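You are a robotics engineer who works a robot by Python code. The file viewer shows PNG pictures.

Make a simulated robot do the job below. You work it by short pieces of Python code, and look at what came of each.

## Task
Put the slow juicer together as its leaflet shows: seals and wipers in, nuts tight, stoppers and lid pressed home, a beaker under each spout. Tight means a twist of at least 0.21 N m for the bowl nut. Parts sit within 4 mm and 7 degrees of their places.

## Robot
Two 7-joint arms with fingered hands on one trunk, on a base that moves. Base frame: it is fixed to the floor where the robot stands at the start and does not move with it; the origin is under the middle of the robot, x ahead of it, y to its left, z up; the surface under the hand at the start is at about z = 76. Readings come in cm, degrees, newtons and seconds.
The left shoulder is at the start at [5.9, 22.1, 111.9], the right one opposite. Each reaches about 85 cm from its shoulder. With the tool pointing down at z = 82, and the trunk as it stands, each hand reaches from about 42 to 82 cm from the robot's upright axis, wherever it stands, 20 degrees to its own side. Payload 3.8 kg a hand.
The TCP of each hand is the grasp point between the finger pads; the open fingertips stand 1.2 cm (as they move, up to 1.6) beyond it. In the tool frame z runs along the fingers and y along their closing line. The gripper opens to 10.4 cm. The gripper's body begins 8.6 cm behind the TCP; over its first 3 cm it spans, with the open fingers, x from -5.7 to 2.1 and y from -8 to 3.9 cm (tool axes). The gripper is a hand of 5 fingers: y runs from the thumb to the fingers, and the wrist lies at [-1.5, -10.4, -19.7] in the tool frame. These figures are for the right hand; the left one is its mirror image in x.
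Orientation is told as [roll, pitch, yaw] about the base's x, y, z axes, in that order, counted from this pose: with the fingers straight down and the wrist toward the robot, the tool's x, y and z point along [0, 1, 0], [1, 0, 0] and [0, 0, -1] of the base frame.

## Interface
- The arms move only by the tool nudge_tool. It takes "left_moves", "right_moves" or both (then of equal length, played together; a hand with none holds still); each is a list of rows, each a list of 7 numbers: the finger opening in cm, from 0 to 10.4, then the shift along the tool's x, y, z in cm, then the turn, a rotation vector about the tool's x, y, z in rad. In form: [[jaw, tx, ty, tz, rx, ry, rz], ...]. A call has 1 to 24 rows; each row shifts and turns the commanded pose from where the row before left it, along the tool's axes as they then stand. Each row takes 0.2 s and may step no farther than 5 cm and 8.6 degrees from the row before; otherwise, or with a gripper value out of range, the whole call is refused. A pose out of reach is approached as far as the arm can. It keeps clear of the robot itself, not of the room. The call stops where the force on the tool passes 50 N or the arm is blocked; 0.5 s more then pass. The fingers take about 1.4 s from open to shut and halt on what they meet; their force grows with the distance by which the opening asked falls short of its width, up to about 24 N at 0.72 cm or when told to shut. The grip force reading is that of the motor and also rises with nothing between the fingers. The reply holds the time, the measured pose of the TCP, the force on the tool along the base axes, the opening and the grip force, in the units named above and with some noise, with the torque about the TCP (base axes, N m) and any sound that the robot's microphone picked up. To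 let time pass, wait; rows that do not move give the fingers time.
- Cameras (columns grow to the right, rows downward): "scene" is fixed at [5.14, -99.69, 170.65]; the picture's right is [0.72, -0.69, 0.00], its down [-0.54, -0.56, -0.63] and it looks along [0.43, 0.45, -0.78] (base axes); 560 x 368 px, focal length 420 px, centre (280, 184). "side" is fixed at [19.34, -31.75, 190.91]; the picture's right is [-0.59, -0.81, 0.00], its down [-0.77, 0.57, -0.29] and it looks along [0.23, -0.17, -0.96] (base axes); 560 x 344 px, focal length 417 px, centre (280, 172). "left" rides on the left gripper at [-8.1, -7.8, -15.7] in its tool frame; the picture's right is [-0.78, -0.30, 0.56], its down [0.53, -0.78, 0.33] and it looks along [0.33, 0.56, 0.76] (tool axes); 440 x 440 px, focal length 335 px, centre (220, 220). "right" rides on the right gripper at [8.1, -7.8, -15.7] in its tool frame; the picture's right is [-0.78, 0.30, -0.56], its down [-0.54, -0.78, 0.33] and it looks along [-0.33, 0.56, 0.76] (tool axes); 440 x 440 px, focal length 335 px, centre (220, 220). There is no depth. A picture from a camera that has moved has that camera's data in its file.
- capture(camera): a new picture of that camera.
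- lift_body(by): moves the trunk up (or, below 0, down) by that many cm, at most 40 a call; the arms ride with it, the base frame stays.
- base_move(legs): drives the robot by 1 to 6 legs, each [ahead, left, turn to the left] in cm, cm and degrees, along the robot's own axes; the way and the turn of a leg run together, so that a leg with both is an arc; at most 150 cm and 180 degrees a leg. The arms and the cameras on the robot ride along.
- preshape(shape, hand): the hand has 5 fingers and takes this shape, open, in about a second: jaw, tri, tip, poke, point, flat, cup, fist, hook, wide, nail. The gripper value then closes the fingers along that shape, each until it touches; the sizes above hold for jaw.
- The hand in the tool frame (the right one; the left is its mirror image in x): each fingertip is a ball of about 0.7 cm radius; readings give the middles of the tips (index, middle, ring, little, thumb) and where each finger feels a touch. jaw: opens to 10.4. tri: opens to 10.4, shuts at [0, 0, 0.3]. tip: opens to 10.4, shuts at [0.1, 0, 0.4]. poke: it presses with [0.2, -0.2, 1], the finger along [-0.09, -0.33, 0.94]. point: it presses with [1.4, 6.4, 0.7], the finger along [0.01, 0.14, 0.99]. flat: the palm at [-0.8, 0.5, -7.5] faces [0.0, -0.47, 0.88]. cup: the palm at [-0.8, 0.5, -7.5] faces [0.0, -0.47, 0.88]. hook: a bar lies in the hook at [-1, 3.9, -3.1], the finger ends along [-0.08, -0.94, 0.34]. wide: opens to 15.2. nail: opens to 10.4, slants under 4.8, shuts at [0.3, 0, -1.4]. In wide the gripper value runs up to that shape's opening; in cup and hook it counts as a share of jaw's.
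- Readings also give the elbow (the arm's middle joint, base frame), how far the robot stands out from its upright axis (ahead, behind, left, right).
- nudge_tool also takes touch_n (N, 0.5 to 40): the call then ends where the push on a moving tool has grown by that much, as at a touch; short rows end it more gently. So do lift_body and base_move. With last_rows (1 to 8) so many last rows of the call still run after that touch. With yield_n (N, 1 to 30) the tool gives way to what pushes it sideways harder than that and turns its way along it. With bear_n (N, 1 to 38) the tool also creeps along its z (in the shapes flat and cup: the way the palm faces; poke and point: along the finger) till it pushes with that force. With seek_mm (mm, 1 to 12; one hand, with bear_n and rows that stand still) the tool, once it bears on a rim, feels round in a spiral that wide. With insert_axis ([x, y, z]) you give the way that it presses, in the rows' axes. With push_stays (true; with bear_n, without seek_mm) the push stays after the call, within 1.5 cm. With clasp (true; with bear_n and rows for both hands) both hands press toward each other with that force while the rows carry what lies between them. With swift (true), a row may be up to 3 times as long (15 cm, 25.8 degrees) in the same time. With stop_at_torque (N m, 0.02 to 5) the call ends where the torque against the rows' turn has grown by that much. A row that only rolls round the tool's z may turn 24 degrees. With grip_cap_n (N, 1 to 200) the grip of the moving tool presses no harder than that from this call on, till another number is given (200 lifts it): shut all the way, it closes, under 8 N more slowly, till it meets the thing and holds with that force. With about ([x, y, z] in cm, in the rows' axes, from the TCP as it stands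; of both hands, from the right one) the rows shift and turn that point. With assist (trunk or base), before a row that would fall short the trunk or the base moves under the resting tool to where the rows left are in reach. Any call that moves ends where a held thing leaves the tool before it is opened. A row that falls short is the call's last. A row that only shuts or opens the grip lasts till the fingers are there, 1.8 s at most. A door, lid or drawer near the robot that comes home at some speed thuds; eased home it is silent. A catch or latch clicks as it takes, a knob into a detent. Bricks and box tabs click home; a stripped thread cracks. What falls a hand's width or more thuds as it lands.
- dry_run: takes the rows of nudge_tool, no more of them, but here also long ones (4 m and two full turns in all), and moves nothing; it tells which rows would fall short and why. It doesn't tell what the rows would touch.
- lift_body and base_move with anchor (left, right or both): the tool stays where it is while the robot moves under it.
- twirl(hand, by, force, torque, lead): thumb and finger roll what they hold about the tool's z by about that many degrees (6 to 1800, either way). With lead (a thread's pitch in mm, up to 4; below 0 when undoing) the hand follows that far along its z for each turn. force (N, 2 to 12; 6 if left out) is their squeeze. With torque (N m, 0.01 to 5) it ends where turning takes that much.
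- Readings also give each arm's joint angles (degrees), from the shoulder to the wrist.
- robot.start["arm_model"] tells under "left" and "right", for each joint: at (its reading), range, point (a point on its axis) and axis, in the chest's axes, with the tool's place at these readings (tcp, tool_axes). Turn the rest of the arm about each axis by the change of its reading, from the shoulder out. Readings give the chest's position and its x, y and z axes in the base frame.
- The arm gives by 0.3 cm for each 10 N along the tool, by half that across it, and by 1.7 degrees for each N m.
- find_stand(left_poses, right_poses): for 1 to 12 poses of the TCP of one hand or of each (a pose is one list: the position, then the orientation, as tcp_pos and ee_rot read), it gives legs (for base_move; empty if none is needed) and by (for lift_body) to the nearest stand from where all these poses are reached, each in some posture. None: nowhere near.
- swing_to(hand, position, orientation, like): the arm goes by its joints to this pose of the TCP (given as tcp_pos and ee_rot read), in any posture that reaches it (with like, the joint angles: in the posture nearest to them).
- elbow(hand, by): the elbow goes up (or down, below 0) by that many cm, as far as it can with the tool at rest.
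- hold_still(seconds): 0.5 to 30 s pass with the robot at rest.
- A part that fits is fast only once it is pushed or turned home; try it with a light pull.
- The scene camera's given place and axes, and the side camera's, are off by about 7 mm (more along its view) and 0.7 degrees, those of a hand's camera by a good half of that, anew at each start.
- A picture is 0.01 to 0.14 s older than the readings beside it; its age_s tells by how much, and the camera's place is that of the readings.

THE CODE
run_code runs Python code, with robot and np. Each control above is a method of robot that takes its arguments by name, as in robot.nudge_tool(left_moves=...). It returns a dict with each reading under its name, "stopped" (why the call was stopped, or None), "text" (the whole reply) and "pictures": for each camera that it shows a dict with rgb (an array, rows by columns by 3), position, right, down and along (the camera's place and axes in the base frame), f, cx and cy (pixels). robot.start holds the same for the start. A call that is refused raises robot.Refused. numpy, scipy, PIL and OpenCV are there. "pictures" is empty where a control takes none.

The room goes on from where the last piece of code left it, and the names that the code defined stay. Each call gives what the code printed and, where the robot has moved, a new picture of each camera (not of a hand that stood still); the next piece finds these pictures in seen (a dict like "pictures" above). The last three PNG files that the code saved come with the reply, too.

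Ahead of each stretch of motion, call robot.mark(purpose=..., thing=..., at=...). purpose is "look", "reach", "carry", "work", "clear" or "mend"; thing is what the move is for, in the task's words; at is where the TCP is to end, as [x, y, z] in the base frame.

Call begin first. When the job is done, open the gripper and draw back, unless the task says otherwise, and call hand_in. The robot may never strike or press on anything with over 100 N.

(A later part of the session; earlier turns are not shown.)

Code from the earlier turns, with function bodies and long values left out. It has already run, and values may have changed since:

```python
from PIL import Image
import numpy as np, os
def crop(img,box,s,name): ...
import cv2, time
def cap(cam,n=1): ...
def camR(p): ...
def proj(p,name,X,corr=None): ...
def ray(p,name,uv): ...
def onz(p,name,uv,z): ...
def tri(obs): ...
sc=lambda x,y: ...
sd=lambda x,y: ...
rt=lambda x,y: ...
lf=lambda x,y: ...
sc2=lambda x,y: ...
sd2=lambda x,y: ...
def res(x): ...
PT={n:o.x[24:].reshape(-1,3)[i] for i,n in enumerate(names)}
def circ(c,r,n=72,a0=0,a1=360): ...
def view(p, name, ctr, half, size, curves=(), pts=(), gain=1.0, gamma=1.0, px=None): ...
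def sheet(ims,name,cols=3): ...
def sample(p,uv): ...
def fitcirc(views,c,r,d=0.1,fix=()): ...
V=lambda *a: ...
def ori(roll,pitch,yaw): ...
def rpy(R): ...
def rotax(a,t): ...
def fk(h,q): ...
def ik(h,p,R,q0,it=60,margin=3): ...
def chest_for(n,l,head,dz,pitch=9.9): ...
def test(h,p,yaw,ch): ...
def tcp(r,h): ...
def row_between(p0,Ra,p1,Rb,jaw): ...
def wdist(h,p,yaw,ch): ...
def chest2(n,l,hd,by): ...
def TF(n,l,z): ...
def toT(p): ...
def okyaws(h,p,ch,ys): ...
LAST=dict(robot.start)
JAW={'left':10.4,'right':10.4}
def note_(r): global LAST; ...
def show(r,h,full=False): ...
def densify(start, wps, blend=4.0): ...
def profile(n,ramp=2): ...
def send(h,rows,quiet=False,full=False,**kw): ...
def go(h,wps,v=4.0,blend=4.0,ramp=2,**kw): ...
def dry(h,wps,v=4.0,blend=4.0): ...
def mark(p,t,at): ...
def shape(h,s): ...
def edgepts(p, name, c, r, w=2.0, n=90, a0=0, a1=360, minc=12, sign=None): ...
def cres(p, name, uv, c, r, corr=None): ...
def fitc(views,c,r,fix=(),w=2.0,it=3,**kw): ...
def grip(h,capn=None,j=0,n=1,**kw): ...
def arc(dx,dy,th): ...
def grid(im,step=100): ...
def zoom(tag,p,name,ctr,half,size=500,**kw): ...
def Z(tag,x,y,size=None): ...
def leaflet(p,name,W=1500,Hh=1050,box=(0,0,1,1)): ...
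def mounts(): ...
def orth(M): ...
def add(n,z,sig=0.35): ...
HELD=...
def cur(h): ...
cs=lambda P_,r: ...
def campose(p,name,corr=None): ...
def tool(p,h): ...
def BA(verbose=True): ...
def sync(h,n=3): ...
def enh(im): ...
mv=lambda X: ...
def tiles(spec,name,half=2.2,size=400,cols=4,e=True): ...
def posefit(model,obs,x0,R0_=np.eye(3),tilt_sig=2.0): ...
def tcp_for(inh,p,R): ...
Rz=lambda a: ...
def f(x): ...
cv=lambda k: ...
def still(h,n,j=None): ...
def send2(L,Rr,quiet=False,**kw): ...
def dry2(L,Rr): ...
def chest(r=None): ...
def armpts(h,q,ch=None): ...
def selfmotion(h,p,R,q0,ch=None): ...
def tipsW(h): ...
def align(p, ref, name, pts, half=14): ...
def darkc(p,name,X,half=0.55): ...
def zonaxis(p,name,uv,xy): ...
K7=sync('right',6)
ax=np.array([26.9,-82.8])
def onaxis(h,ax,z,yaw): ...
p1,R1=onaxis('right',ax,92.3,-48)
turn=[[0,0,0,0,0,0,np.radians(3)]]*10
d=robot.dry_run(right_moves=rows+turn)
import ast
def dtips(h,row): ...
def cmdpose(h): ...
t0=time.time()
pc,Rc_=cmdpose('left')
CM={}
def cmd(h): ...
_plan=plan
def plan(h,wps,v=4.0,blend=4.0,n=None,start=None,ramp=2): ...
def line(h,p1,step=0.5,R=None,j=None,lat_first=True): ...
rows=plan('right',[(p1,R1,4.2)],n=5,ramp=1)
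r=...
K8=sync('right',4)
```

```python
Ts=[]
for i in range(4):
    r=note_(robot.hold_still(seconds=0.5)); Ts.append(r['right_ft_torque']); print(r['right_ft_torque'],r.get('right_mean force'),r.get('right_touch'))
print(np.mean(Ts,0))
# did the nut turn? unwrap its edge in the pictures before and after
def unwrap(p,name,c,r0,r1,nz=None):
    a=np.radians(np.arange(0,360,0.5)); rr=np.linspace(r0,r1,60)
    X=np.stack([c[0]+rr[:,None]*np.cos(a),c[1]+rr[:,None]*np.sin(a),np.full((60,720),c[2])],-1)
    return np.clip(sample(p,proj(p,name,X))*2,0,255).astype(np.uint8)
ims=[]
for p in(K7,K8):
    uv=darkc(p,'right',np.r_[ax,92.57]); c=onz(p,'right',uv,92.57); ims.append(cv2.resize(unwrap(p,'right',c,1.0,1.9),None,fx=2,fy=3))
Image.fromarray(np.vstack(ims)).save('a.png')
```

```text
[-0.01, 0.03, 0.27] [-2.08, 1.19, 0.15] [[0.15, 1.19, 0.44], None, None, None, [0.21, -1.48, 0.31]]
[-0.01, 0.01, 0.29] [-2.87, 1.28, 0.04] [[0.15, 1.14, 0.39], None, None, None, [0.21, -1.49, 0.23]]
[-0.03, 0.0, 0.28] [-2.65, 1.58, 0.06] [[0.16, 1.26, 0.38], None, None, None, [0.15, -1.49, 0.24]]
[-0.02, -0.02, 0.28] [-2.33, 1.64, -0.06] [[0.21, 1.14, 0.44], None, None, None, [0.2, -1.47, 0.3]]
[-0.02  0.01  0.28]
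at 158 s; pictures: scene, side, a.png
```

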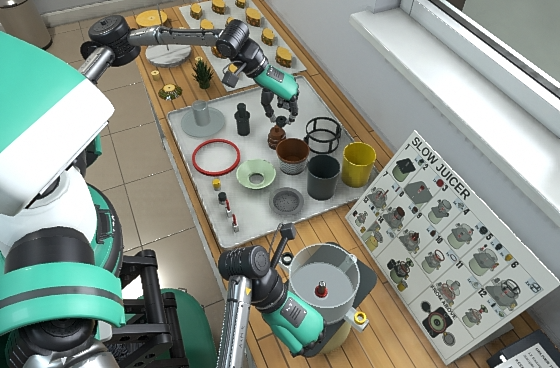

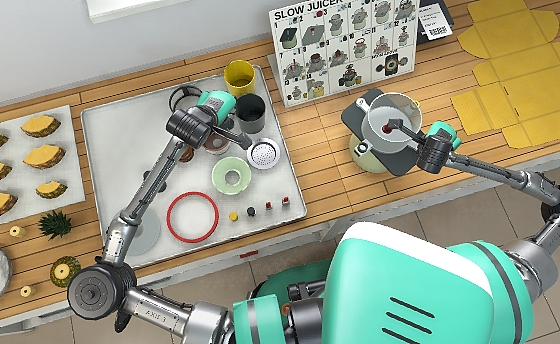

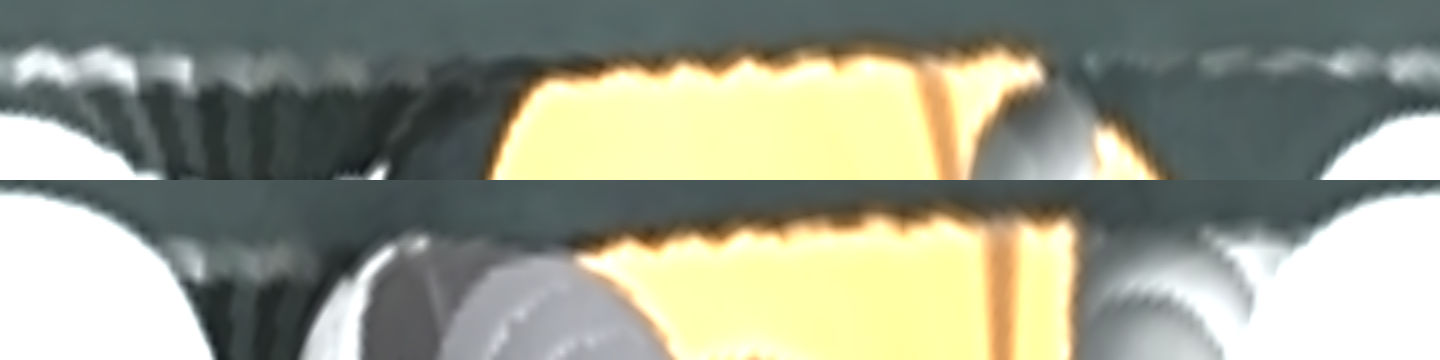

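```python
pr,Rr_=cmd('right'); pl,Rl=cmd('left'); sF=PT['studF']; print(pr,rpy(Rr_))
st=(pr,Rr_,4.4)
R2=plan('right',[((pr[0]-0.5,pr[1],98),-62,4.4),((22,-92,101),-45,4.4)],v=3.5,blend=3,start=st)
offL=ori(0,0,-70)@HELD['nutAH']['x']
wpL=[((47.5,-74,103),-70),((sF[0]-offL[0],sF[1]-offL[1],102),-70),((sF[0]-offL[0],sF[1]-offL[1],96.3),-70)]
L2=plan('left',wpL,v=4,blend=4)
d=dry2(still('left',2)+L2,R2)
d=dry2(plan('left',wpL+[((sF[0],sF[1],92.3),-70),((sF[0],sF[1],92.3),-105)],n=22),R2)
print([ (k,np.round(q),e) for k,q,e in selfmotion('left',(sF[0],sF[1],92.3),ori(0,0,-100),[100,10,-85,60,60,-70,30])[::4]])
```

```text
[ 26.84 -82.89  92.3 ] [  0.     0.   -76.47]
15 ['every row is in reach']
22 ['every row is in reach']
[(-10, array([ 121.,   -6., -130.,   57.,  159.,  -40.,  -43.]), array([ 37.62, -39.01, 120.86])), (-6, array([ 111.,   -0., -110.,   57.,  129.,  -46.,  -31.]), array([ 39.83, -37.33, 116.82])), (-2, array([ 98.,   2., -87.,  57., 102., -57., -24.]), array([ 40.6 , -36.74, 111.4 ])), (2, array([ 85.,  -2., -63.,  57.,  77., -70., -25.]), array([ 39.2 , -37.8 , 105.71])), (6, array([ 73., -11., -39.,  57.,  52., -81., -31.]), array([ 35.67, -40.48, 101.4 ]))]
at 158 s; pictures: scene, side
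```

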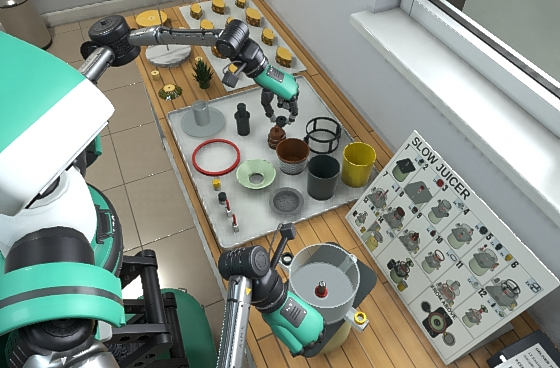

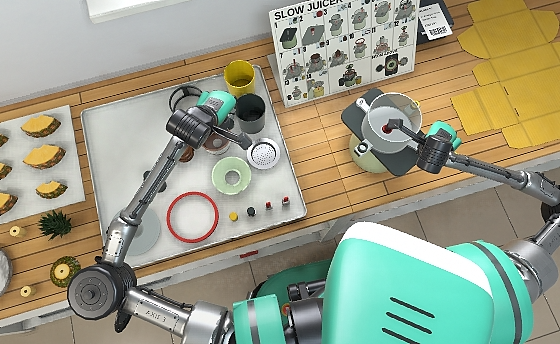

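```python
mark('clear','bowl nut',(22,-92,101))
r=send('right',[[4.4,0,0,0,0,0,0]],quiet=True)
mark('carry','bowl nut',(sF[0],sF[1],93.0))
R2=plan('right',[((pr[0]-0.5,pr[1],98),-62,4.4),((22,-92,101),-45,4.4)],v=3.5,blend=3)
L2=plan('left',wpL,v=4,blend=4)
r=send2(still('left',1)+L2,R2)
J5=sync('left',6); K9=sync('right',4)
pt,Rt=cur('left'); print(pt,rpy(Rt),cmd('left')[0]); nH=pt+Rt@HELD['nutAH']['x']
tiles([(J5,'left',sF),(J5,'left',PT['shaft']),(J5,'left',PT['ycollarP']),(J5,'left',nH),(J5,'left',np.r_[ax,92.57]),(K9,'right',np.r_[ax,92.57]),(K9,'right',PT['shaft']),(K9,'right',PT['ycollarP'])],'a.png',half=2,e=False)
```

```text
t 162.9 stopped: None
  left pos [45.94, -78.47, 96.43] rot [0.2, -0.2, -70.1] F [0.2, -1.1, -0.6] T [0.01, 0.01, 0.04] open 2.26 grip 12.5
   q [99.5, 4.6, -82.4, 71.6, 72.9, -62.6, 23.7] elbow [41.5, -35.26, 112.4]
  right pos [22.05, -92.18, 100.98] rot [0.1, 0.0, -45.1] F [0.3, -0.1, -0.3] T [0.01, 0.01, 0.0] open 4.33 grip 0.1
   q [71.9, 105.8, -47.0, 134.6, 76.4, -73.9, 56.0] elbow [-19.13, -87.65, 116.25]
   | left_touch: [[-0.08, 1.35, 0.39], -, -, -, [-0.12, -1.4, 0.31]]
   | left joints allow a turn about the tool's z of: [50.0, -80.0]
   | right joints allow a turn about the tool's z of: [40.0, -140.0]
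[ 45.94 -78.53  96.38] [  0.15  -0.2  -70.01] [ 46.11 -78.52  96.3 ]
at 163 s; pictures: scene, right, left, side, a.png
```

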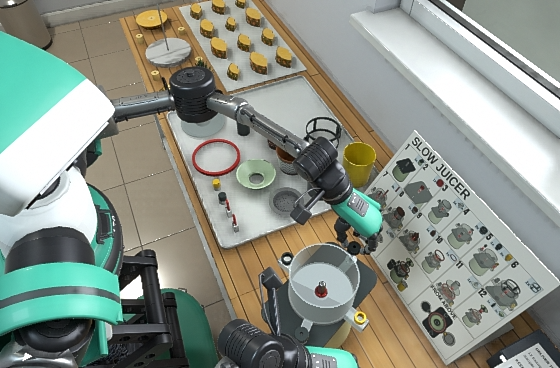

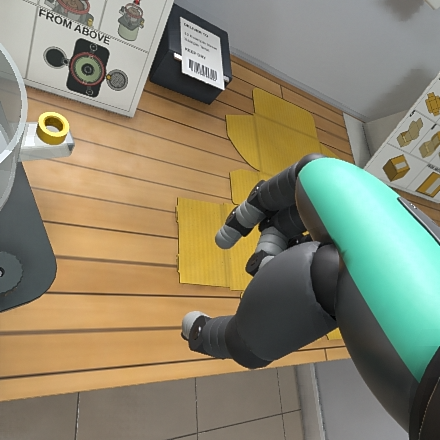

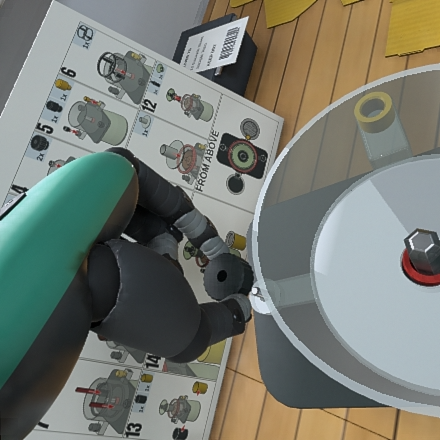

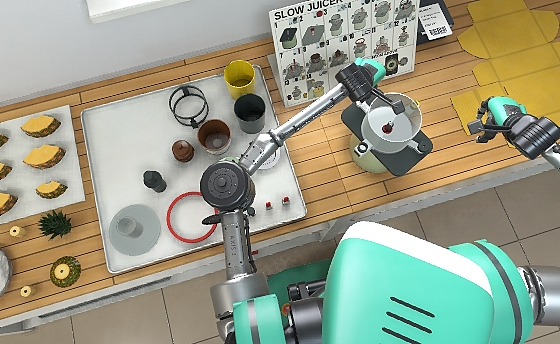

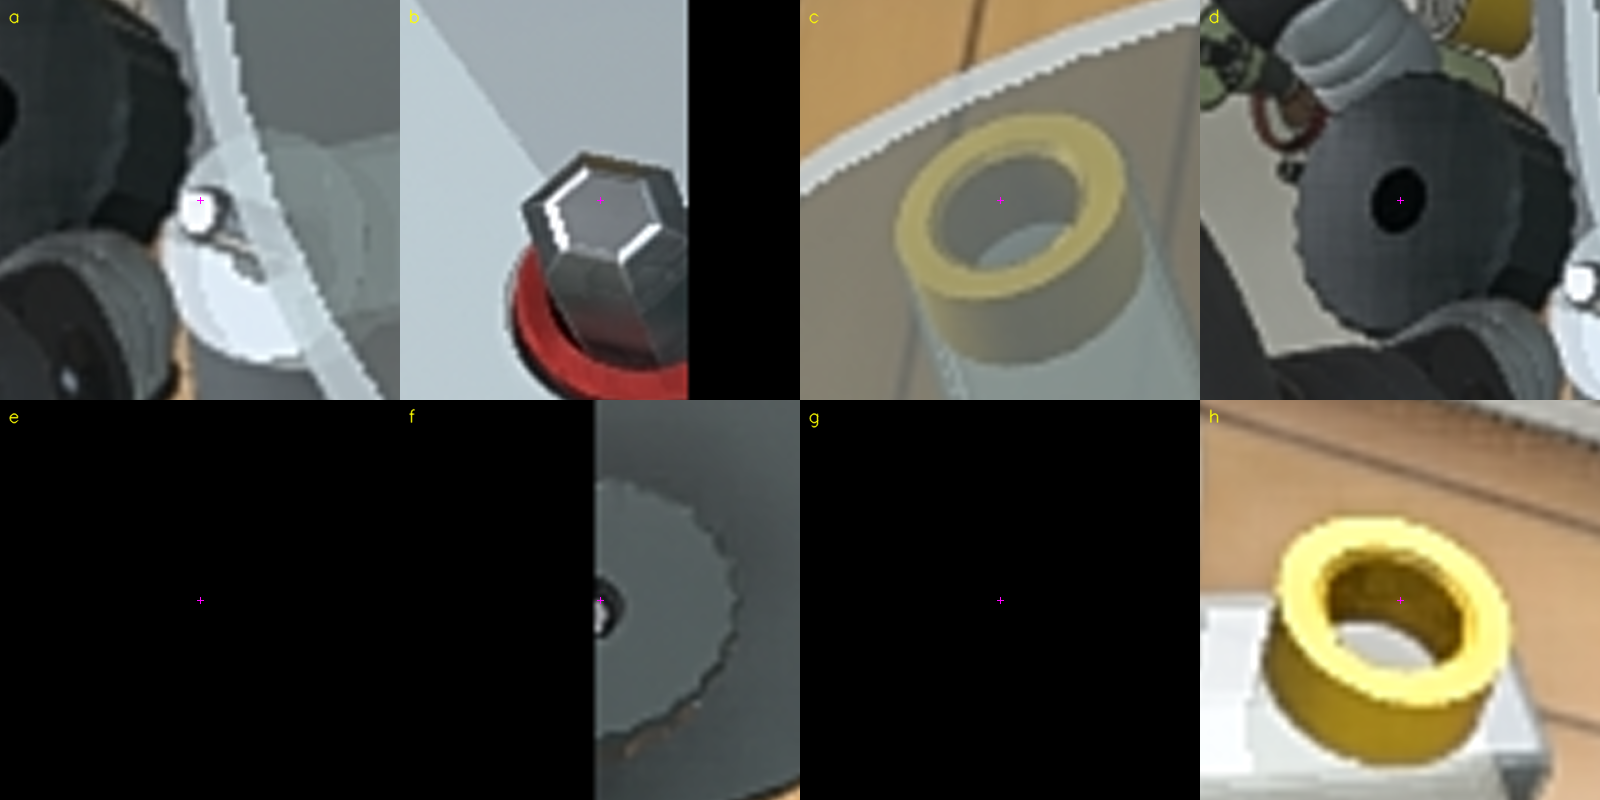

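```python
add('studF',Z('a',197,213),0.25); add('shaft',Z('b',201,213),0.25); add('ycollarP',Z('c',209,205),0.25); add('ycollarP',Z('h',194,211),0.25)
BA(verbose=['studF','shaft','ycollarP','nutAH'])
sF=PT['studF']; pt,Rt=tool(J5,'left'); pc,Rc_=cmd('left'); err=pt-pc; print('tracking',err)
Rv=ori(0,0,-70); off=Rv@HELD['nutAH']['x']; tg=np.array([sF[0]-off[0]-0.7*err[0],sF[1]-off[1]-0.7*err[1],92.3]); print(tg)
r=send('left',line('left',tg,0.35,R=Rv),touch_n=3,full=True)
J6=sync('left',6); pt,Rt=cur('left'); print(pt,rpy(Rt)); nH=pt+Rt@HELD['nutAH']['x']
align(J6,J5,'left',[PT['ycollarP']]); uv=darkc(J6,'left',nH); print(uv,zonaxis(J6,'left',uv,sF[:2]))
sheet([zoom('a',J6,'left',nH-[0,0,1.0],3.5,750,curves=[circ(nH,1.35),circ(nH,0.3),circ(nH-[0,0,1.2],1.35),circ((sF[0],sF[1],90.55),1.3)],gamma=0.7)],'a.png',2)
Image.fromarray(leaflet(J5,'left',1200,1200,(0.0,0.38,0.45,1))).save('b.png')
```

```text
scene [ 0.01 -0.08  0.78 -0.04 -0.15 -0.09] +- [0.28 0.29 0.29 0.15 0.15 0.16]
side [ 0.07  0.07 -0.73  0.04  0.06  0.04] +- [0.4  0.41 0.22 0.21 0.19 0.09]
right [-0.03  0.19 -0.53 -0.08  0.12 -0.04] +- [0.09 0.07 0.11 0.1  0.12 0.07]
left [ 0.09  0.24  0.27 -0.37 -0.29  0.09] +- [0.08 0.06 0.12 0.12 0.12 0.09]
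shaft [ 36.2  -79.15  94.4 ] [0.05 0.04 0.13] [('sc', [0.2, 0.3]), ('si', [0.3, 0.3]), ('le', [-0.2, -0.1]), ('sc', [0.2, 0.0]), ('le', [-0.0, 0.0]), ('ri', [0.2, -0.3]), ('le', [0.1, 0.0]), ('ri', [-0.2, 0.1]), ('le', [0.1, -0.1])]
studF [ 46.12 -78.49  92.32] [0.08 0.05 0.16] [('sc', [-0.1, -0.4]), ('si', [-0.0, -0.2]), ('le', [0.0, -0.1]), ('le', [0.1, 0.0])]
ycollarP [ 36.84 -88.19  93.42] [0.05 0.06 0.14] [('ri', [0.2, 0.1]), ('sc', [-0.5, 0.1]), ('le', [0.0, 0.1]), ('le', [-0.1, 0.1]), ('ri', [0.0, -0.1])]
nutAH [-0.03 -0.03 -0.05] [('le', [-0.0, -0.0])]
tracking [-0.19 -0.12  0.07]
[ 46.29 -78.43  92.3 ]
t 165.7 stopped: stopped in row 12 (left hand): the force on the tool changed by as much as was asked; the commanded pose now lies on the row's line, as far along as the tool got
  left pos [46.26, -78.42, 93.12] rot [0.2, -0.2, -70.2] F [-2.6, 0.0, 0.0] T [-0.03, 0.0, -0.02] open 2.27 grip 12.1
   q [97.4, 5.1, -85.1, 71.8, 71.7, -59.1, 24.2] elbow [41.72, -35.42, 110.76]
   tips [[0.01, 1.83, 0.43], [0.81, -0.2, -5.86], [2.5, -0.38, -6.46], [3.65, -0.56, -7.13], [0.02, -1.97, 0.26]]
   | left_touch: [[0.02, 1.4, 0.37], -, -, -, [0.02, -1.34, 0.29]]
   | left joints allow a turn about the tool's z of: [50.0, -80.0]
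   | stopped in row 12 (left hand): the force on the tool changed by as much as was asked; the commanded pose now lies on the row's line, as far along as the tool got
[ 46.26 -78.5   93.05] [  0.18  -0.23 -70.07]
align [-0.08 -0.04  0.03] [ 0.01 -0.02]
[222.01 279.21] (np.float64(93.1028010590429), np.float64(0.15609369792851338))
at 166 s; pictures: scene, left, side, a.png, b.png
```

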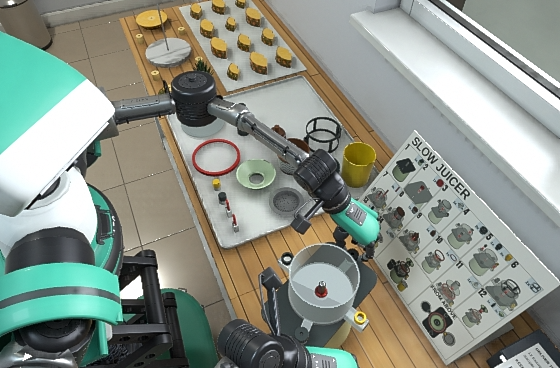

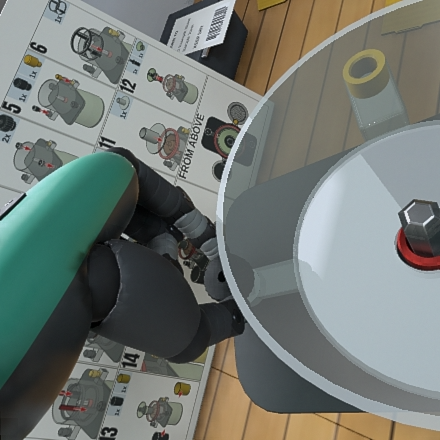

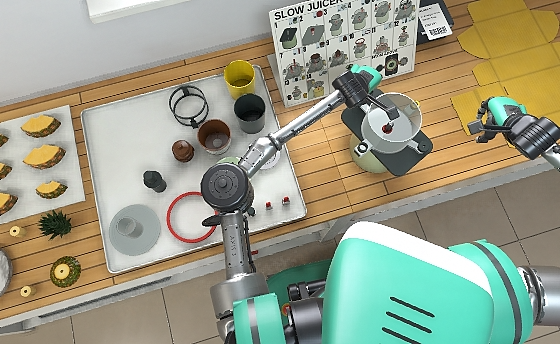

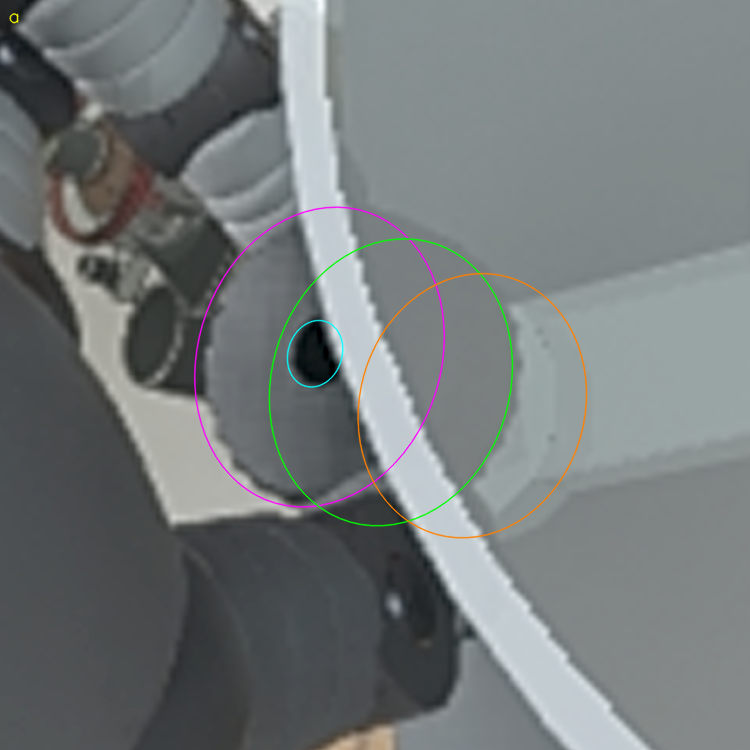

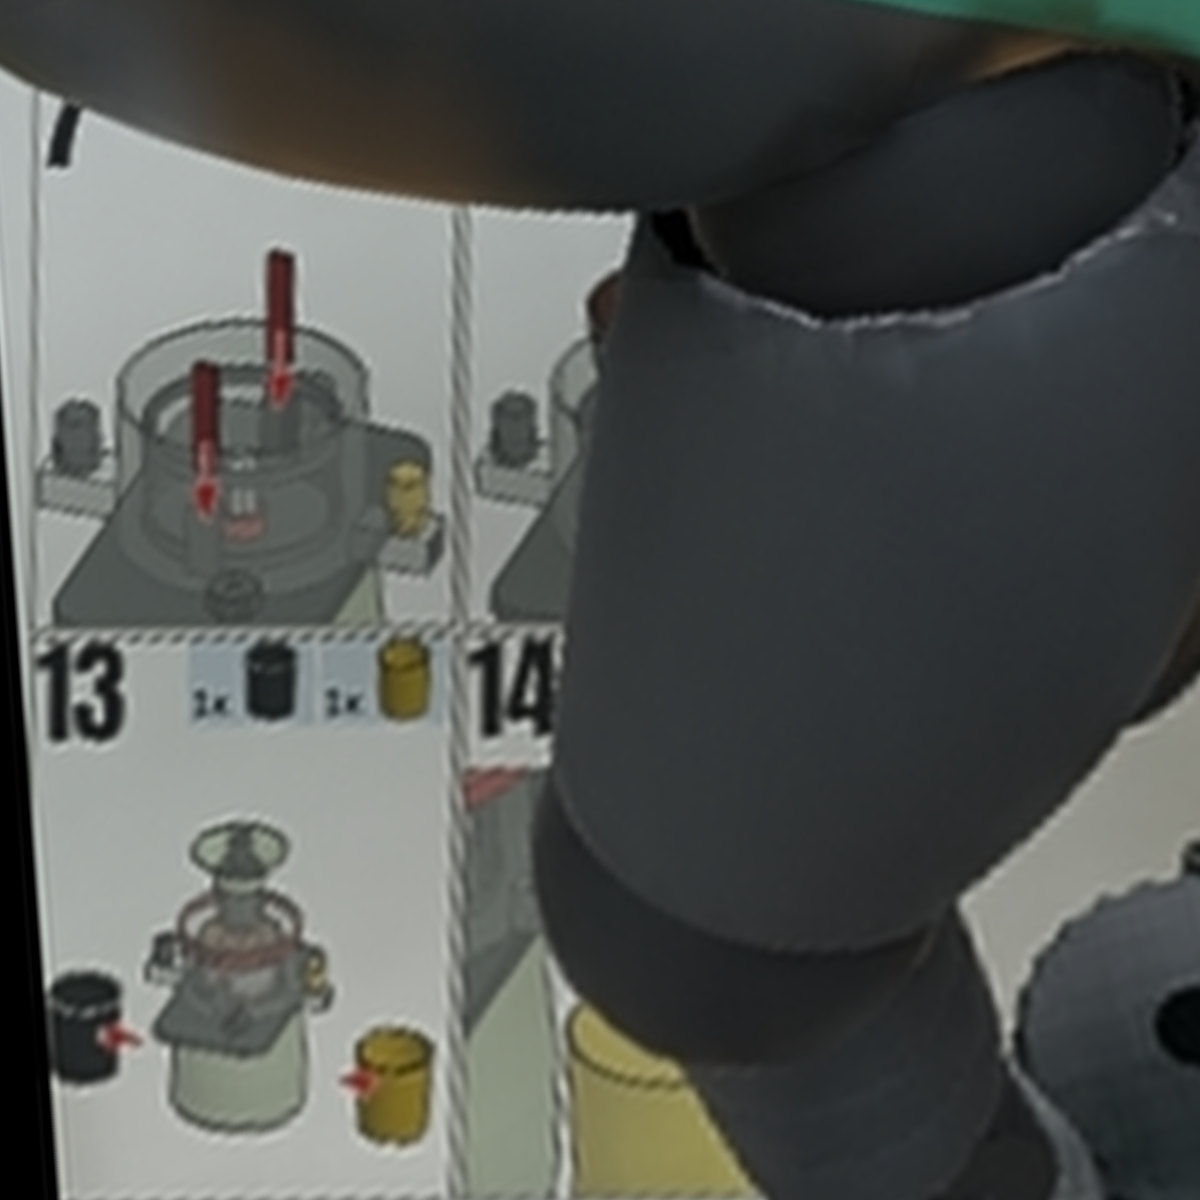

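```python
mark('work','bowl nut',(46.15,-78.5,92.45))
pc,Rc_=cmd('left'); print(pc)
r=send('left',[[0,*map(float,Rc_.T@np.array([-0.1,-0.03,-0.05])),0,0,0]])
r=note_(robot.twirl(hand='left',by=1260,force=8,torque=0.12,lead=1.5)); show(r,'left',True)
J7=sync('left',6); pt,Rt=cur('left'); print(pt,rpy(Rt))
align(J7,J5,'left',[PT['ycollarP']])
cvn=lambda z:[circ(np.r_[sF[:2],z],1.35),circ(np.r_[sF[:2],z],0.3)]
sheet([zoom('a',J6,'left',np.r_[sF[:2],92.3],3,750,curves=cvn(93.1),gamma=0.7),zoom('b',J7,'left',np.r_[sF[:2],92.3],3,750,curves=cvn(92.57),gamma=0.7)],'a.png',2)
```

```text
[ 46.29 -78.44  93.  ]
t 166.1 stopped: None
  left pos [46.23, -78.43, 93.09] rot [0.2, -0.2, -70.1] F [-1.9, 0.0, 0.3] T [-0.03, -0.01, 0.0] open 2.27 grip 11.9
   q [97.3, 5.1, -85.1, 71.9, 71.5, -59.1, 24.3] elbow [41.72, -35.42, 110.76]
   | left_touch: [[-0.03, 1.46, 0.4], -, -, -, [0.04, -1.41, 0.26]]
   | left joints allow a turn about the tool's z of: [50.0, -80.0]
t 225.4 stopped: None
  left pos [46.32, -78.46, 92.76] rot [0.2, -0.2, -70.1] F [0.5, -0.8, 0.0] T [0.03, 0.0, 0.04] open 2.91 grip 0.0
   q [97.1, 5.1, -85.2, 71.8, 71.2, -59.0, 24.4] elbow [41.35, -35.33, 110.65]
   tips [[-0.52, 2.04, 0.41], [0.76, -0.25, -5.06], [2.57, -0.48, -5.91], [3.78, -0.7, -6.51], [0.6, -2.21, 0.25]]
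   | fingers rolled: 1153.0
   | strokes: 30
[ 46.28 -78.55  92.79] [  0.19  -0.1  -70.01]
align [-0.07 -0.01  0.01] [ 0.02 -0.01]
at 225 s; pictures: scene, left, side, a.png
```

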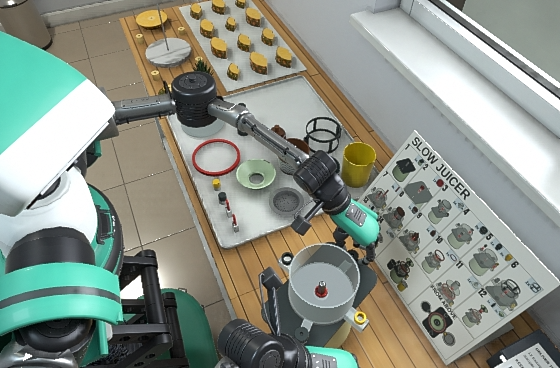

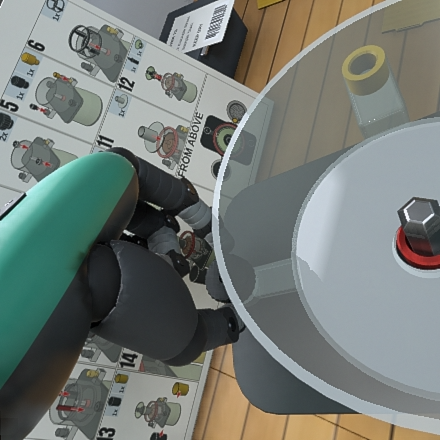

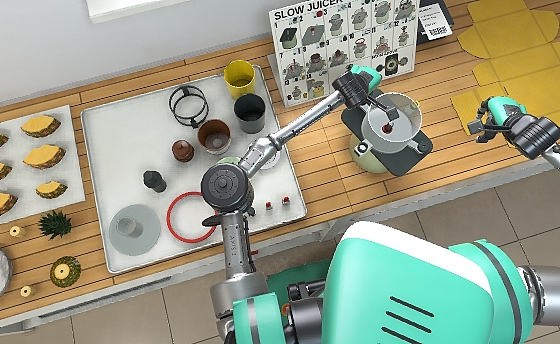

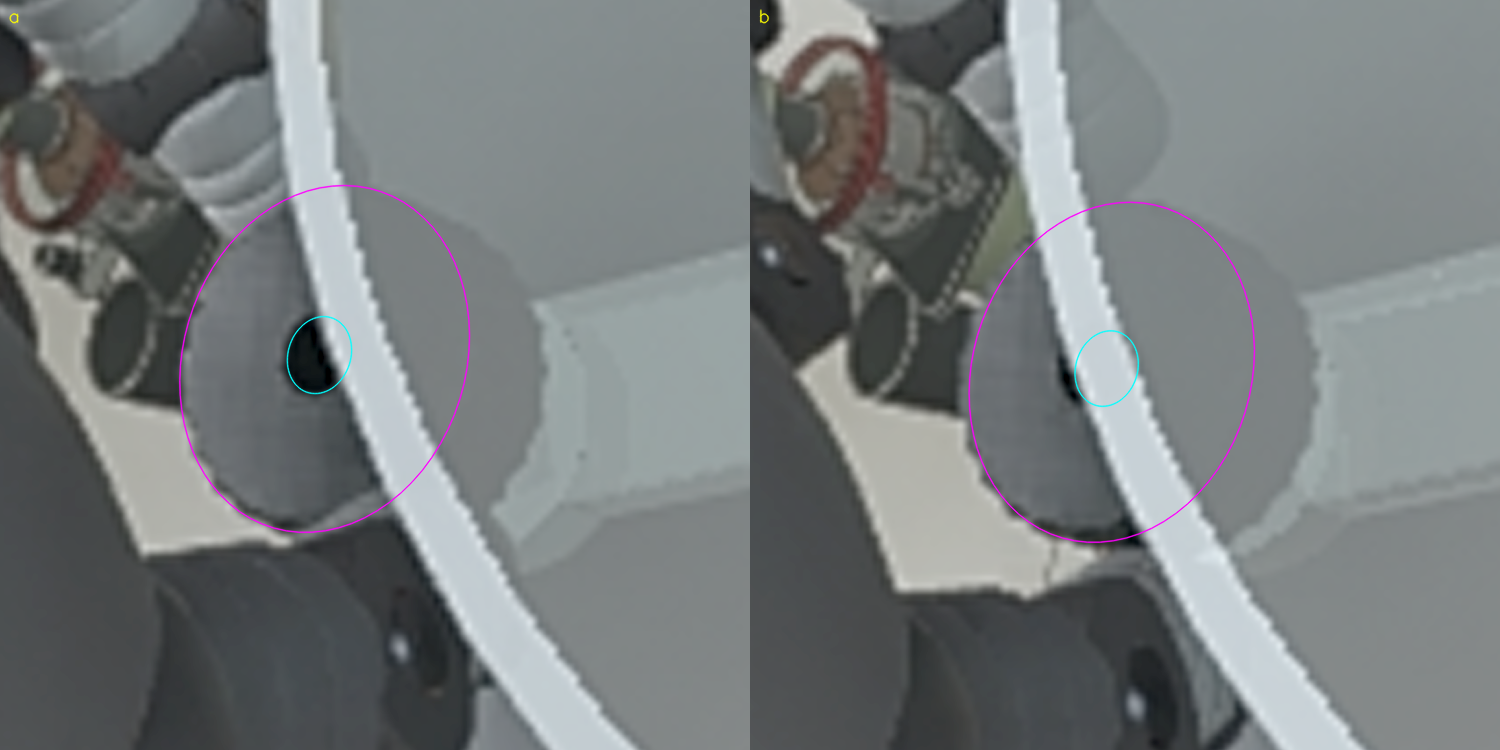

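```python
print(cmd('left')[0])
r=note_(robot.twirl(hand='left',by=900,force=8,torque=0.12,lead=2.5)); show(r,'left',True)
J8=sync('left',6); pt,Rt=cur('left'); print(pt,rpy(Rt),cmd('left')[0])
align(J8,J5,'left',[PT['ycollarP']])
sheet([zoom('a',J7,'left',np.r_[sF[:2],92.3],3,750,curves=cvn(92.57),gamma=0.7),zoom('b',J8,'left',np.r_[sF[:2],92.3],3,750,curves=cvn(92.57),gamma=0.7)],'a.png',2)
```

```text
[ 46.19 -78.47  92.8 ]
t 263.9 stopped: the twist at the wrist rose to the torque asked for
  left pos [46.22, -78.49, 93.21] rot [-0.8, 1.0, -73.6] F [0.3, 0.3, -1.2] T [0.01, -0.02, 0.03] open 3.27 grip 0.1
   q [93.6, 3.9, -79.0, 69.1, 71.3, -62.6, 16.6] elbow [41.22, -35.72, 109.42]
   tips [[0.05, 2.54, 0.37], [0.96, -0.38, -4.66], [2.57, -0.64, -5.47], [3.58, -0.92, -6.26], [-0.12, -2.54, 0.31]]
   | left_mean force: [0.41, -0.07, -0.32]
   | right_mean force: [-0.09, 0.19, -0.05]
   | fingers rolled: 224.0
   | strokes: 9
   | stopped: the twist at the wrist rose to the torque asked for
[ 46.24 -78.51  93.16] [ -0.75   1.05 -73.56] [ 46.29 -78.42  93.16]
align [ 0.03 -0.06  0.06] [-0.02 -0.02]
at 264 s; pictures: scene, left, side, a.png
```

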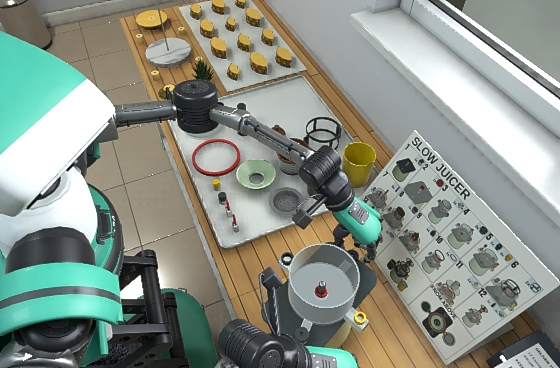

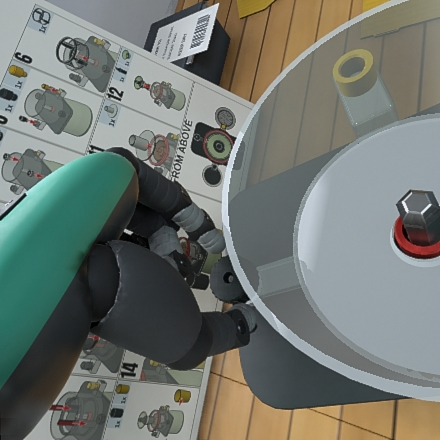

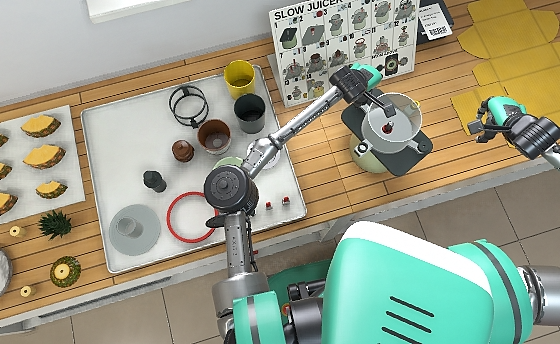

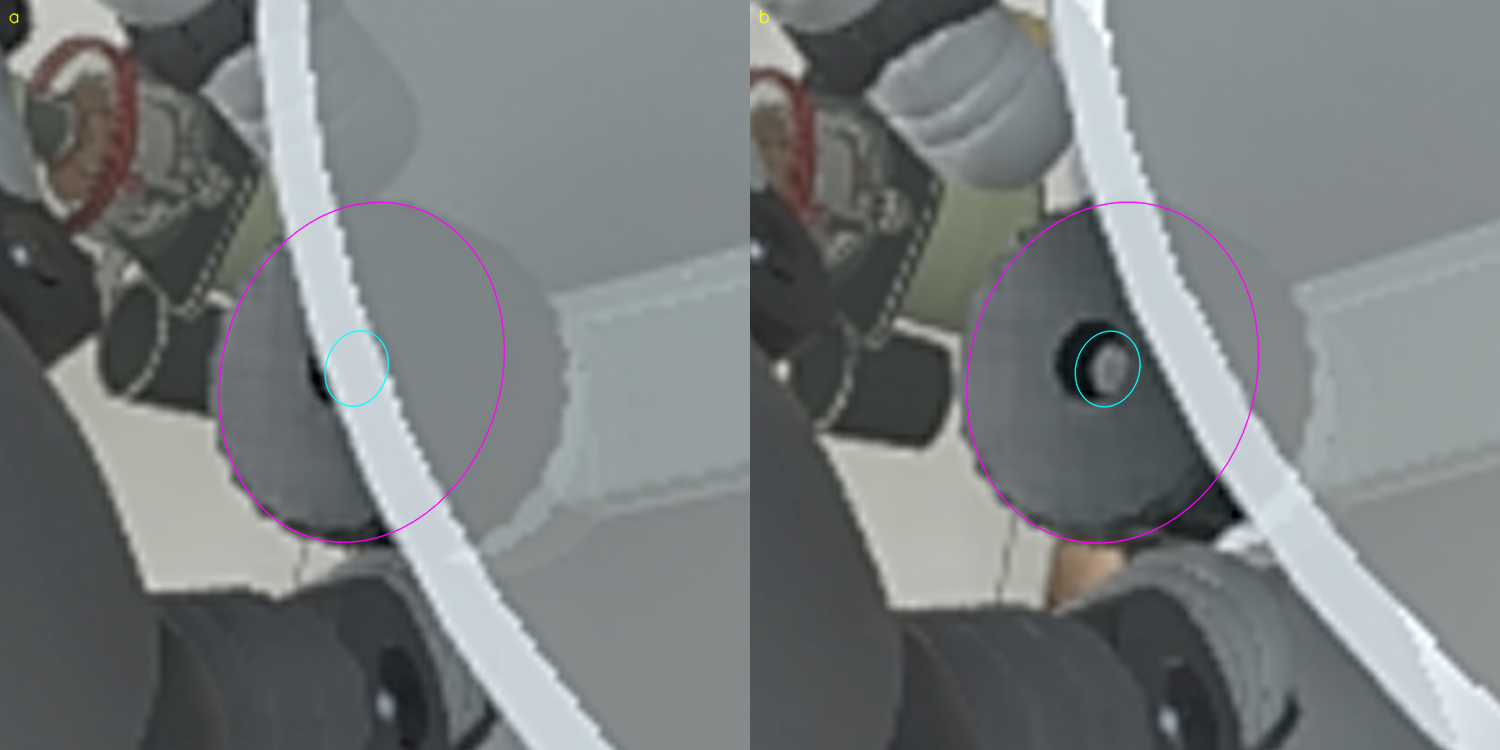

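```python
p1,R1=onaxis('left',sF[:2]+[0.03,0],92.35,-68)
rows=plan('left',[(p1,R1,3.8)],n=2,ramp=1)
for x in rows: x[0]=3.8
r=send('left',rows+[[0,0,0,0,0,0,0]],grip_cap_n=24,full=True)
if r['left_opening']>1.8 and not r['stopped']:
    r=send('left',[[0,0,0,0,0,0,float(np.radians(1.6))]]*22+[[0,0,0,0,0,0,0]],stop_at_torque=0.27,full=True)
def torque(h,n=3):
    Ts=[]
    for i in range(n):
        r=note_(robot.hold_still(seconds=0.5)); Ts.append(r[h+'_ft_torque'])
    print(Ts,np.mean(Ts,0),r.get(h+'_mean force'),r.get(h+'_touch'))
torque('left',2)
```

```text
t 265.9 stopped: None
  left pos [46.12, -78.59, 92.17] rot [-0.2, -0.1, -67.9] F [-0.1, -1.5, 0.4] T [-0.01, 0.02, 0.05] open 1.93 grip 23.9
   q [93.2, 4.5, -80.7, 72.1, 65.7, -62.1, 26.0] elbow [41.4, -35.19, 109.0]
   tips [[-0.07, 1.67, 0.46], [0.87, -0.34, -5.1], [2.54, -0.67, -5.88], [3.52, -0.81, -6.53], [-0.11, -1.99, 0.34]]
   | left_touch: [[-0.13, 1.32, 0.37], -, -, -, [-0.01, -1.42, 0.29]]
   | left joints allow a turn about the tool's z of: [60.0, -80.0]
t 272.9 stopped: None
  left pos [45.79, -78.42, 92.35] rot [-0.1, 0.1, -103.0] F [-8.5, 2.6, -0.8] T [-0.04, 0.02, 0.21] open 1.85 grip 23.9
   q [90.8, 0.0, -73.2, 56.3, 89.2, -65.3, -27.3] elbow [40.09, -37.43, 108.02]
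   tips [[-0.04, 1.49, 0.44], [0.74, -0.13, -5.86], [2.55, -0.41, -6.46], [3.67, -0.5, -6.97], [0.04, -1.97, 0.24]]
   | left_touch: [[-0.07, 1.13, 0.43], -, -, -, [0.23, -1.48, 0.19]]
   | left joints allow a turn about the tool's z of: [20.0, -110.0]
[[-0.06, 0.03, 0.21], [-0.02, 0.04, 0.24]] [-0.04  0.04  0.22] [-9.07, 1.75, -0.07] [[-0.06, 1.13, 0.45], None, None, None, [0.25, -1.5, 0.35]]
at 274 s; pictures: scene, left, side
```

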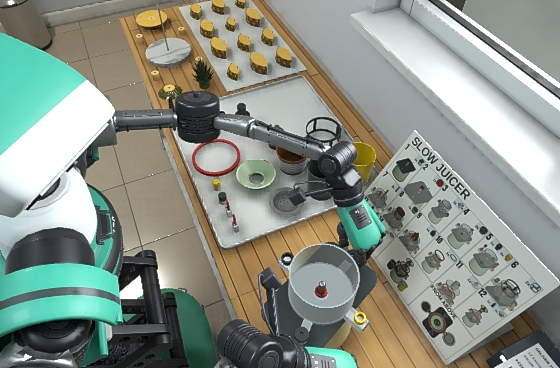

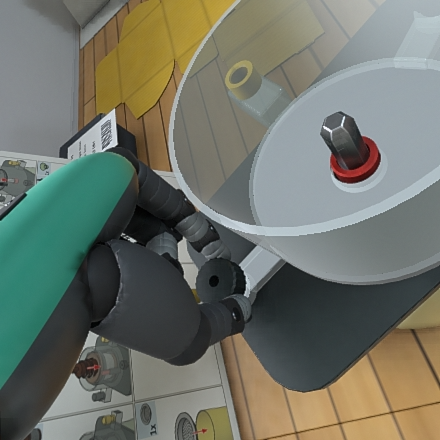

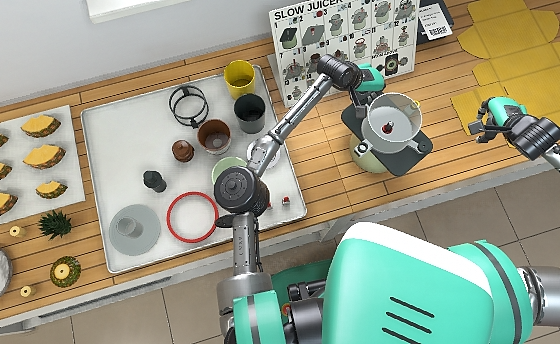

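```python
shape('left','tri')
p1,R1=onaxis('left',sF[:2]+[0.0,0],92.3,-72); p1[:2]=sF[:2]
rows=plan('left',[(p1,R1,3.8)],n=6,ramp=1)
r=send('left',rows+[[0,0,0,0,0,0,0]],grip_cap_n=200,full=True)
if r['left_opening']>1.5 and not r['stopped']:
    r=send('left',[[0,0,0,0,0,0,float(np.radians(1.2))]]*10,stop_at_torque=0.28,full=True)
torque('left',2)
```

```text
tri 9.55 [[-0.68, 5.21, 0.47], [1.1, 5.59, 0.43], [2.57, -0.74, -5.72], [3.76, -0.79, -6.53], [0.0, -5.65, 0.22]]
t 280.6 stopped: None
  left pos [46.05, -78.46, 92.32] rot [-0.2, 0.1, -72.2] F [0.6, 0.4, -0.2] T [-0.01, -0.01, -0.04] open 1.97 grip 19.3
   q [93.6, 4.7, -81.0, 71.1, 69.3, -60.8, 20.2] elbow [41.39, -35.51, 109.23]
   tips [[-0.88, 1.5, 0.37], [0.93, 1.63, 0.41], [2.57, -0.74, -5.72], [3.64, -0.79, -6.41], [-0.06, -1.85, 0.3]]
   | left_touch: [[-0.52, 1.2, 0.42], [0.78, 1.17, 0.41], -, -, [0.01, -1.4, 0.32]]
   | left joints allow a turn about the tool's z of: [50.0, -80.0]
t 283.1 stopped: None
  left pos [46.13, -78.55, 92.18] rot [0.0, 0.1, -84.0] F [2.2, 1.9, -0.4] T [0.03, -0.06, 0.09] open 1.75 grip 23.6
   q [92.0, 4.1, -77.9, 67.0, 77.0, -60.5, 1.9] elbow [41.1, -35.66, 108.6]
   tips [[-0.88, 1.54, 0.45], [1.11, 1.51, 0.38], [2.48, -0.36, -6.65], [3.68, -0.56, -7.11], [-0.21, -1.79, 0.3]]
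   | left_touch: [[-0.72, 1.17, 0.41], [0.9, 1.06, 0.38], -, -, [-0.14, -1.3, 0.3]]
   | left joints allow a turn about the tool's z of: [40.0, -90.0]
[[-0.02, 0.02, 0.09], [-0.04, -0.02, 0.14]] [-0.03  0.    0.12] [2.04, 1.66, 0.04] [[-0.66, 1.14, 0.37], [0.78, 1.12, 0.45], None, None, [-0.06, -1.29, 0.31]]
at 284 s; pictures: scene, left, side
```

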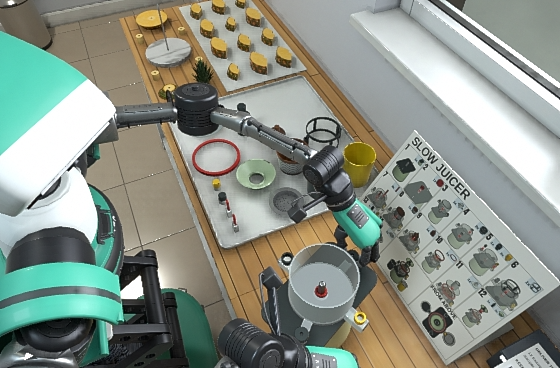

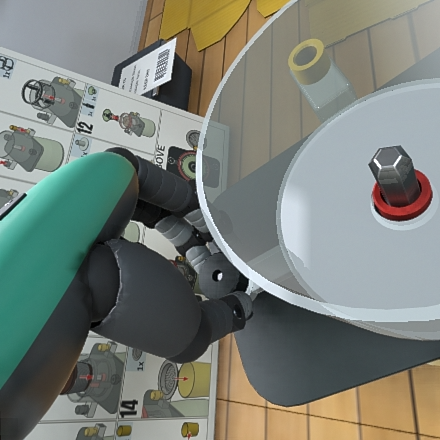

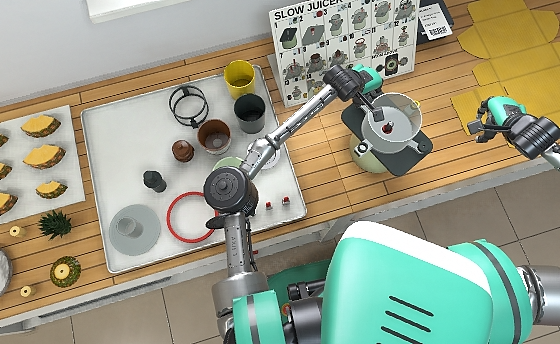

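```python
r=send('left',[[0,0,0,0,0,0,float(np.radians(1.5))]]*16,stop_at_torque=0.18,full=True)
torque('left',3)
```

```text
t 290.0 stopped: None
  left pos [46.14, -78.55, 92.18] rot [0.2, -0.2, -107.3] F [2.6, 0.3, -0.2] T [0.0, -0.04, 0.35] open 1.66 grip 23.5
   q [90.7, -1.3, -72.9, 52.6, 92.3, -66.3, -34.6] elbow [39.61, -37.89, 108.42]
   tips [[-0.88, 1.54, 0.45], [0.93, 1.57, 0.29], [2.48, -0.36, -6.65], [3.68, -0.56, -7.11], [0.14, -1.8, 0.29]]
   | left_touch: [[-0.73, 1.12, 0.41], [0.55, 1.23, 0.37], -, -, [0.22, -1.37, 0.33]]
   | left joints allow a turn about the tool's z of: [20.0, -120.0]
[[-0.02, -0.04, 0.29], [-0.02, -0.01, 0.32], [-0.02, -0.02, 0.28]] [-0.02 -0.02  0.3 ] [1.99, -0.22, -0.15] [[-0.72, 1.27, 0.38], [0.59, 1.24, 0.43], None, None, [0.08, -1.39, 0.31]]
at 291 s; pictures: scene, left, side
```

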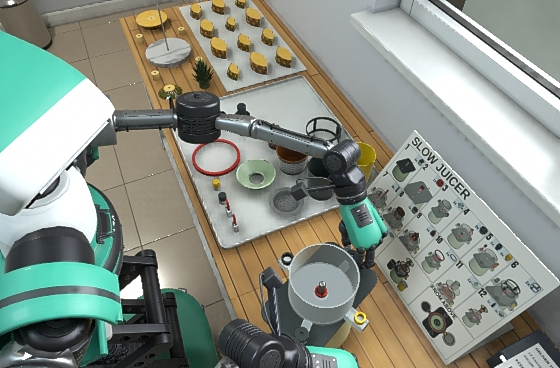

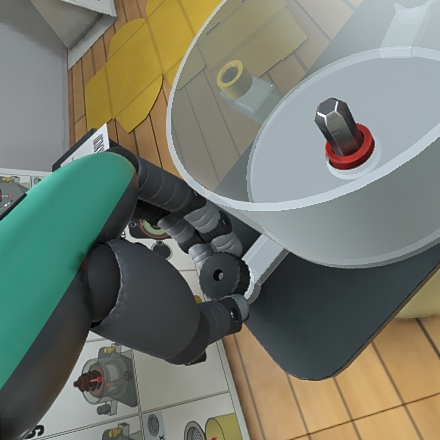

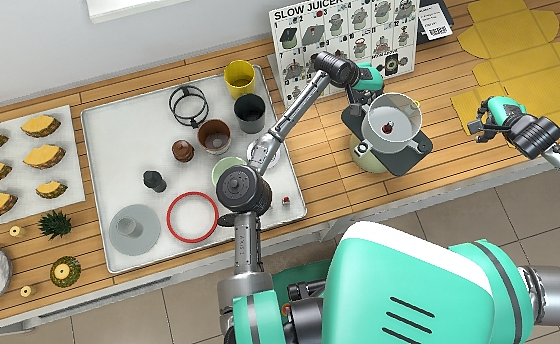

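```python
ks=PT['kstop']; kc=PT['kcollarP']; pl,Rl=cmd('left'); print(ks,kc)
wp=[((pl[0]+0.3,pl[1],101.5),-95,4.4),((46,-55,99),-55,4.4),((ks[0],ks[1],92),-20,4.4),((ks[0],ks[1],85),-18,4.2)]
JAW['left']=4.4
d=dry('left',wp,v=4.6,blend=6)
d=robot.dry_run(left_moves=plan('left',wp+[((ks[0],ks[1],79),-18),((ks[0],ks[1],95),-18),((kc[0],kc[1],101),0),((kc[0],kc[1],94),0)],n=24,blend=1)); print(d['text'].split('\n')[0])
```

```text
[ 41.84 -38.53  79.33] [ 35.57 -69.93  93.31]
15 rows: left hand would fall short: row 12, 13, 14, 15 (row 12: joint 4 at its end (1 is at the shoulder); short by 4.6 cm and 8.0 degrees; the last pose is in reach with the trunk moved by 5.0 cm; with assist the robot looks for a place from which the rows are in reach)
left hand would fall short: row 10, 11, 12, 13, 14, 15, 16, 17 (row 10: joint 4 at its end (1 is at the shoulder); short by 3.9 cm and 7.0 degrees; another posture of the arm reaches the last pose; with assist the robot looks for a place from which the rows are in reach)
at 291 s; pictures: scene, side
```

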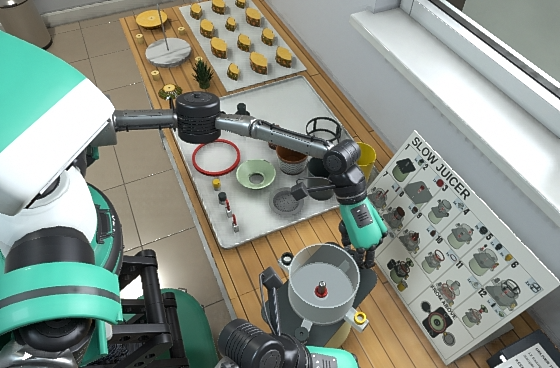

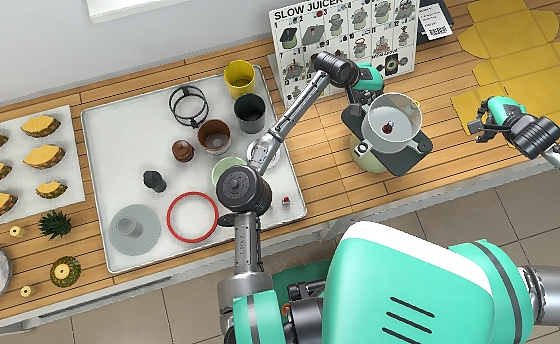

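```python
for yw in(25,35):
    wp=[((pl[0]+0.3,pl[1],101.5),-92,4.4),((46,-57,100),-25,4.4),((ks[0],ks[1],92),yw-3,4.4),((ks[0],ks[1],85),yw,4.2)]
    d=dry('left',wp,v=4.2,blend=6)
    d=robot.dry_run(left_moves=plan('left',wp+[((ks[0],ks[1],79),yw),((ks[0],ks[1],90),yw),((kc[0],kc[1]+3,101),8),((kc[0],kc[1],94),8)],n=24,blend=1)); print(d['text'].split('\n')[0])
```

```text
20 rows: every row is in reach
every row is in reach
21 rows: every row is in reach
every row is in reach
at 291 s; pictures: scene, side
```

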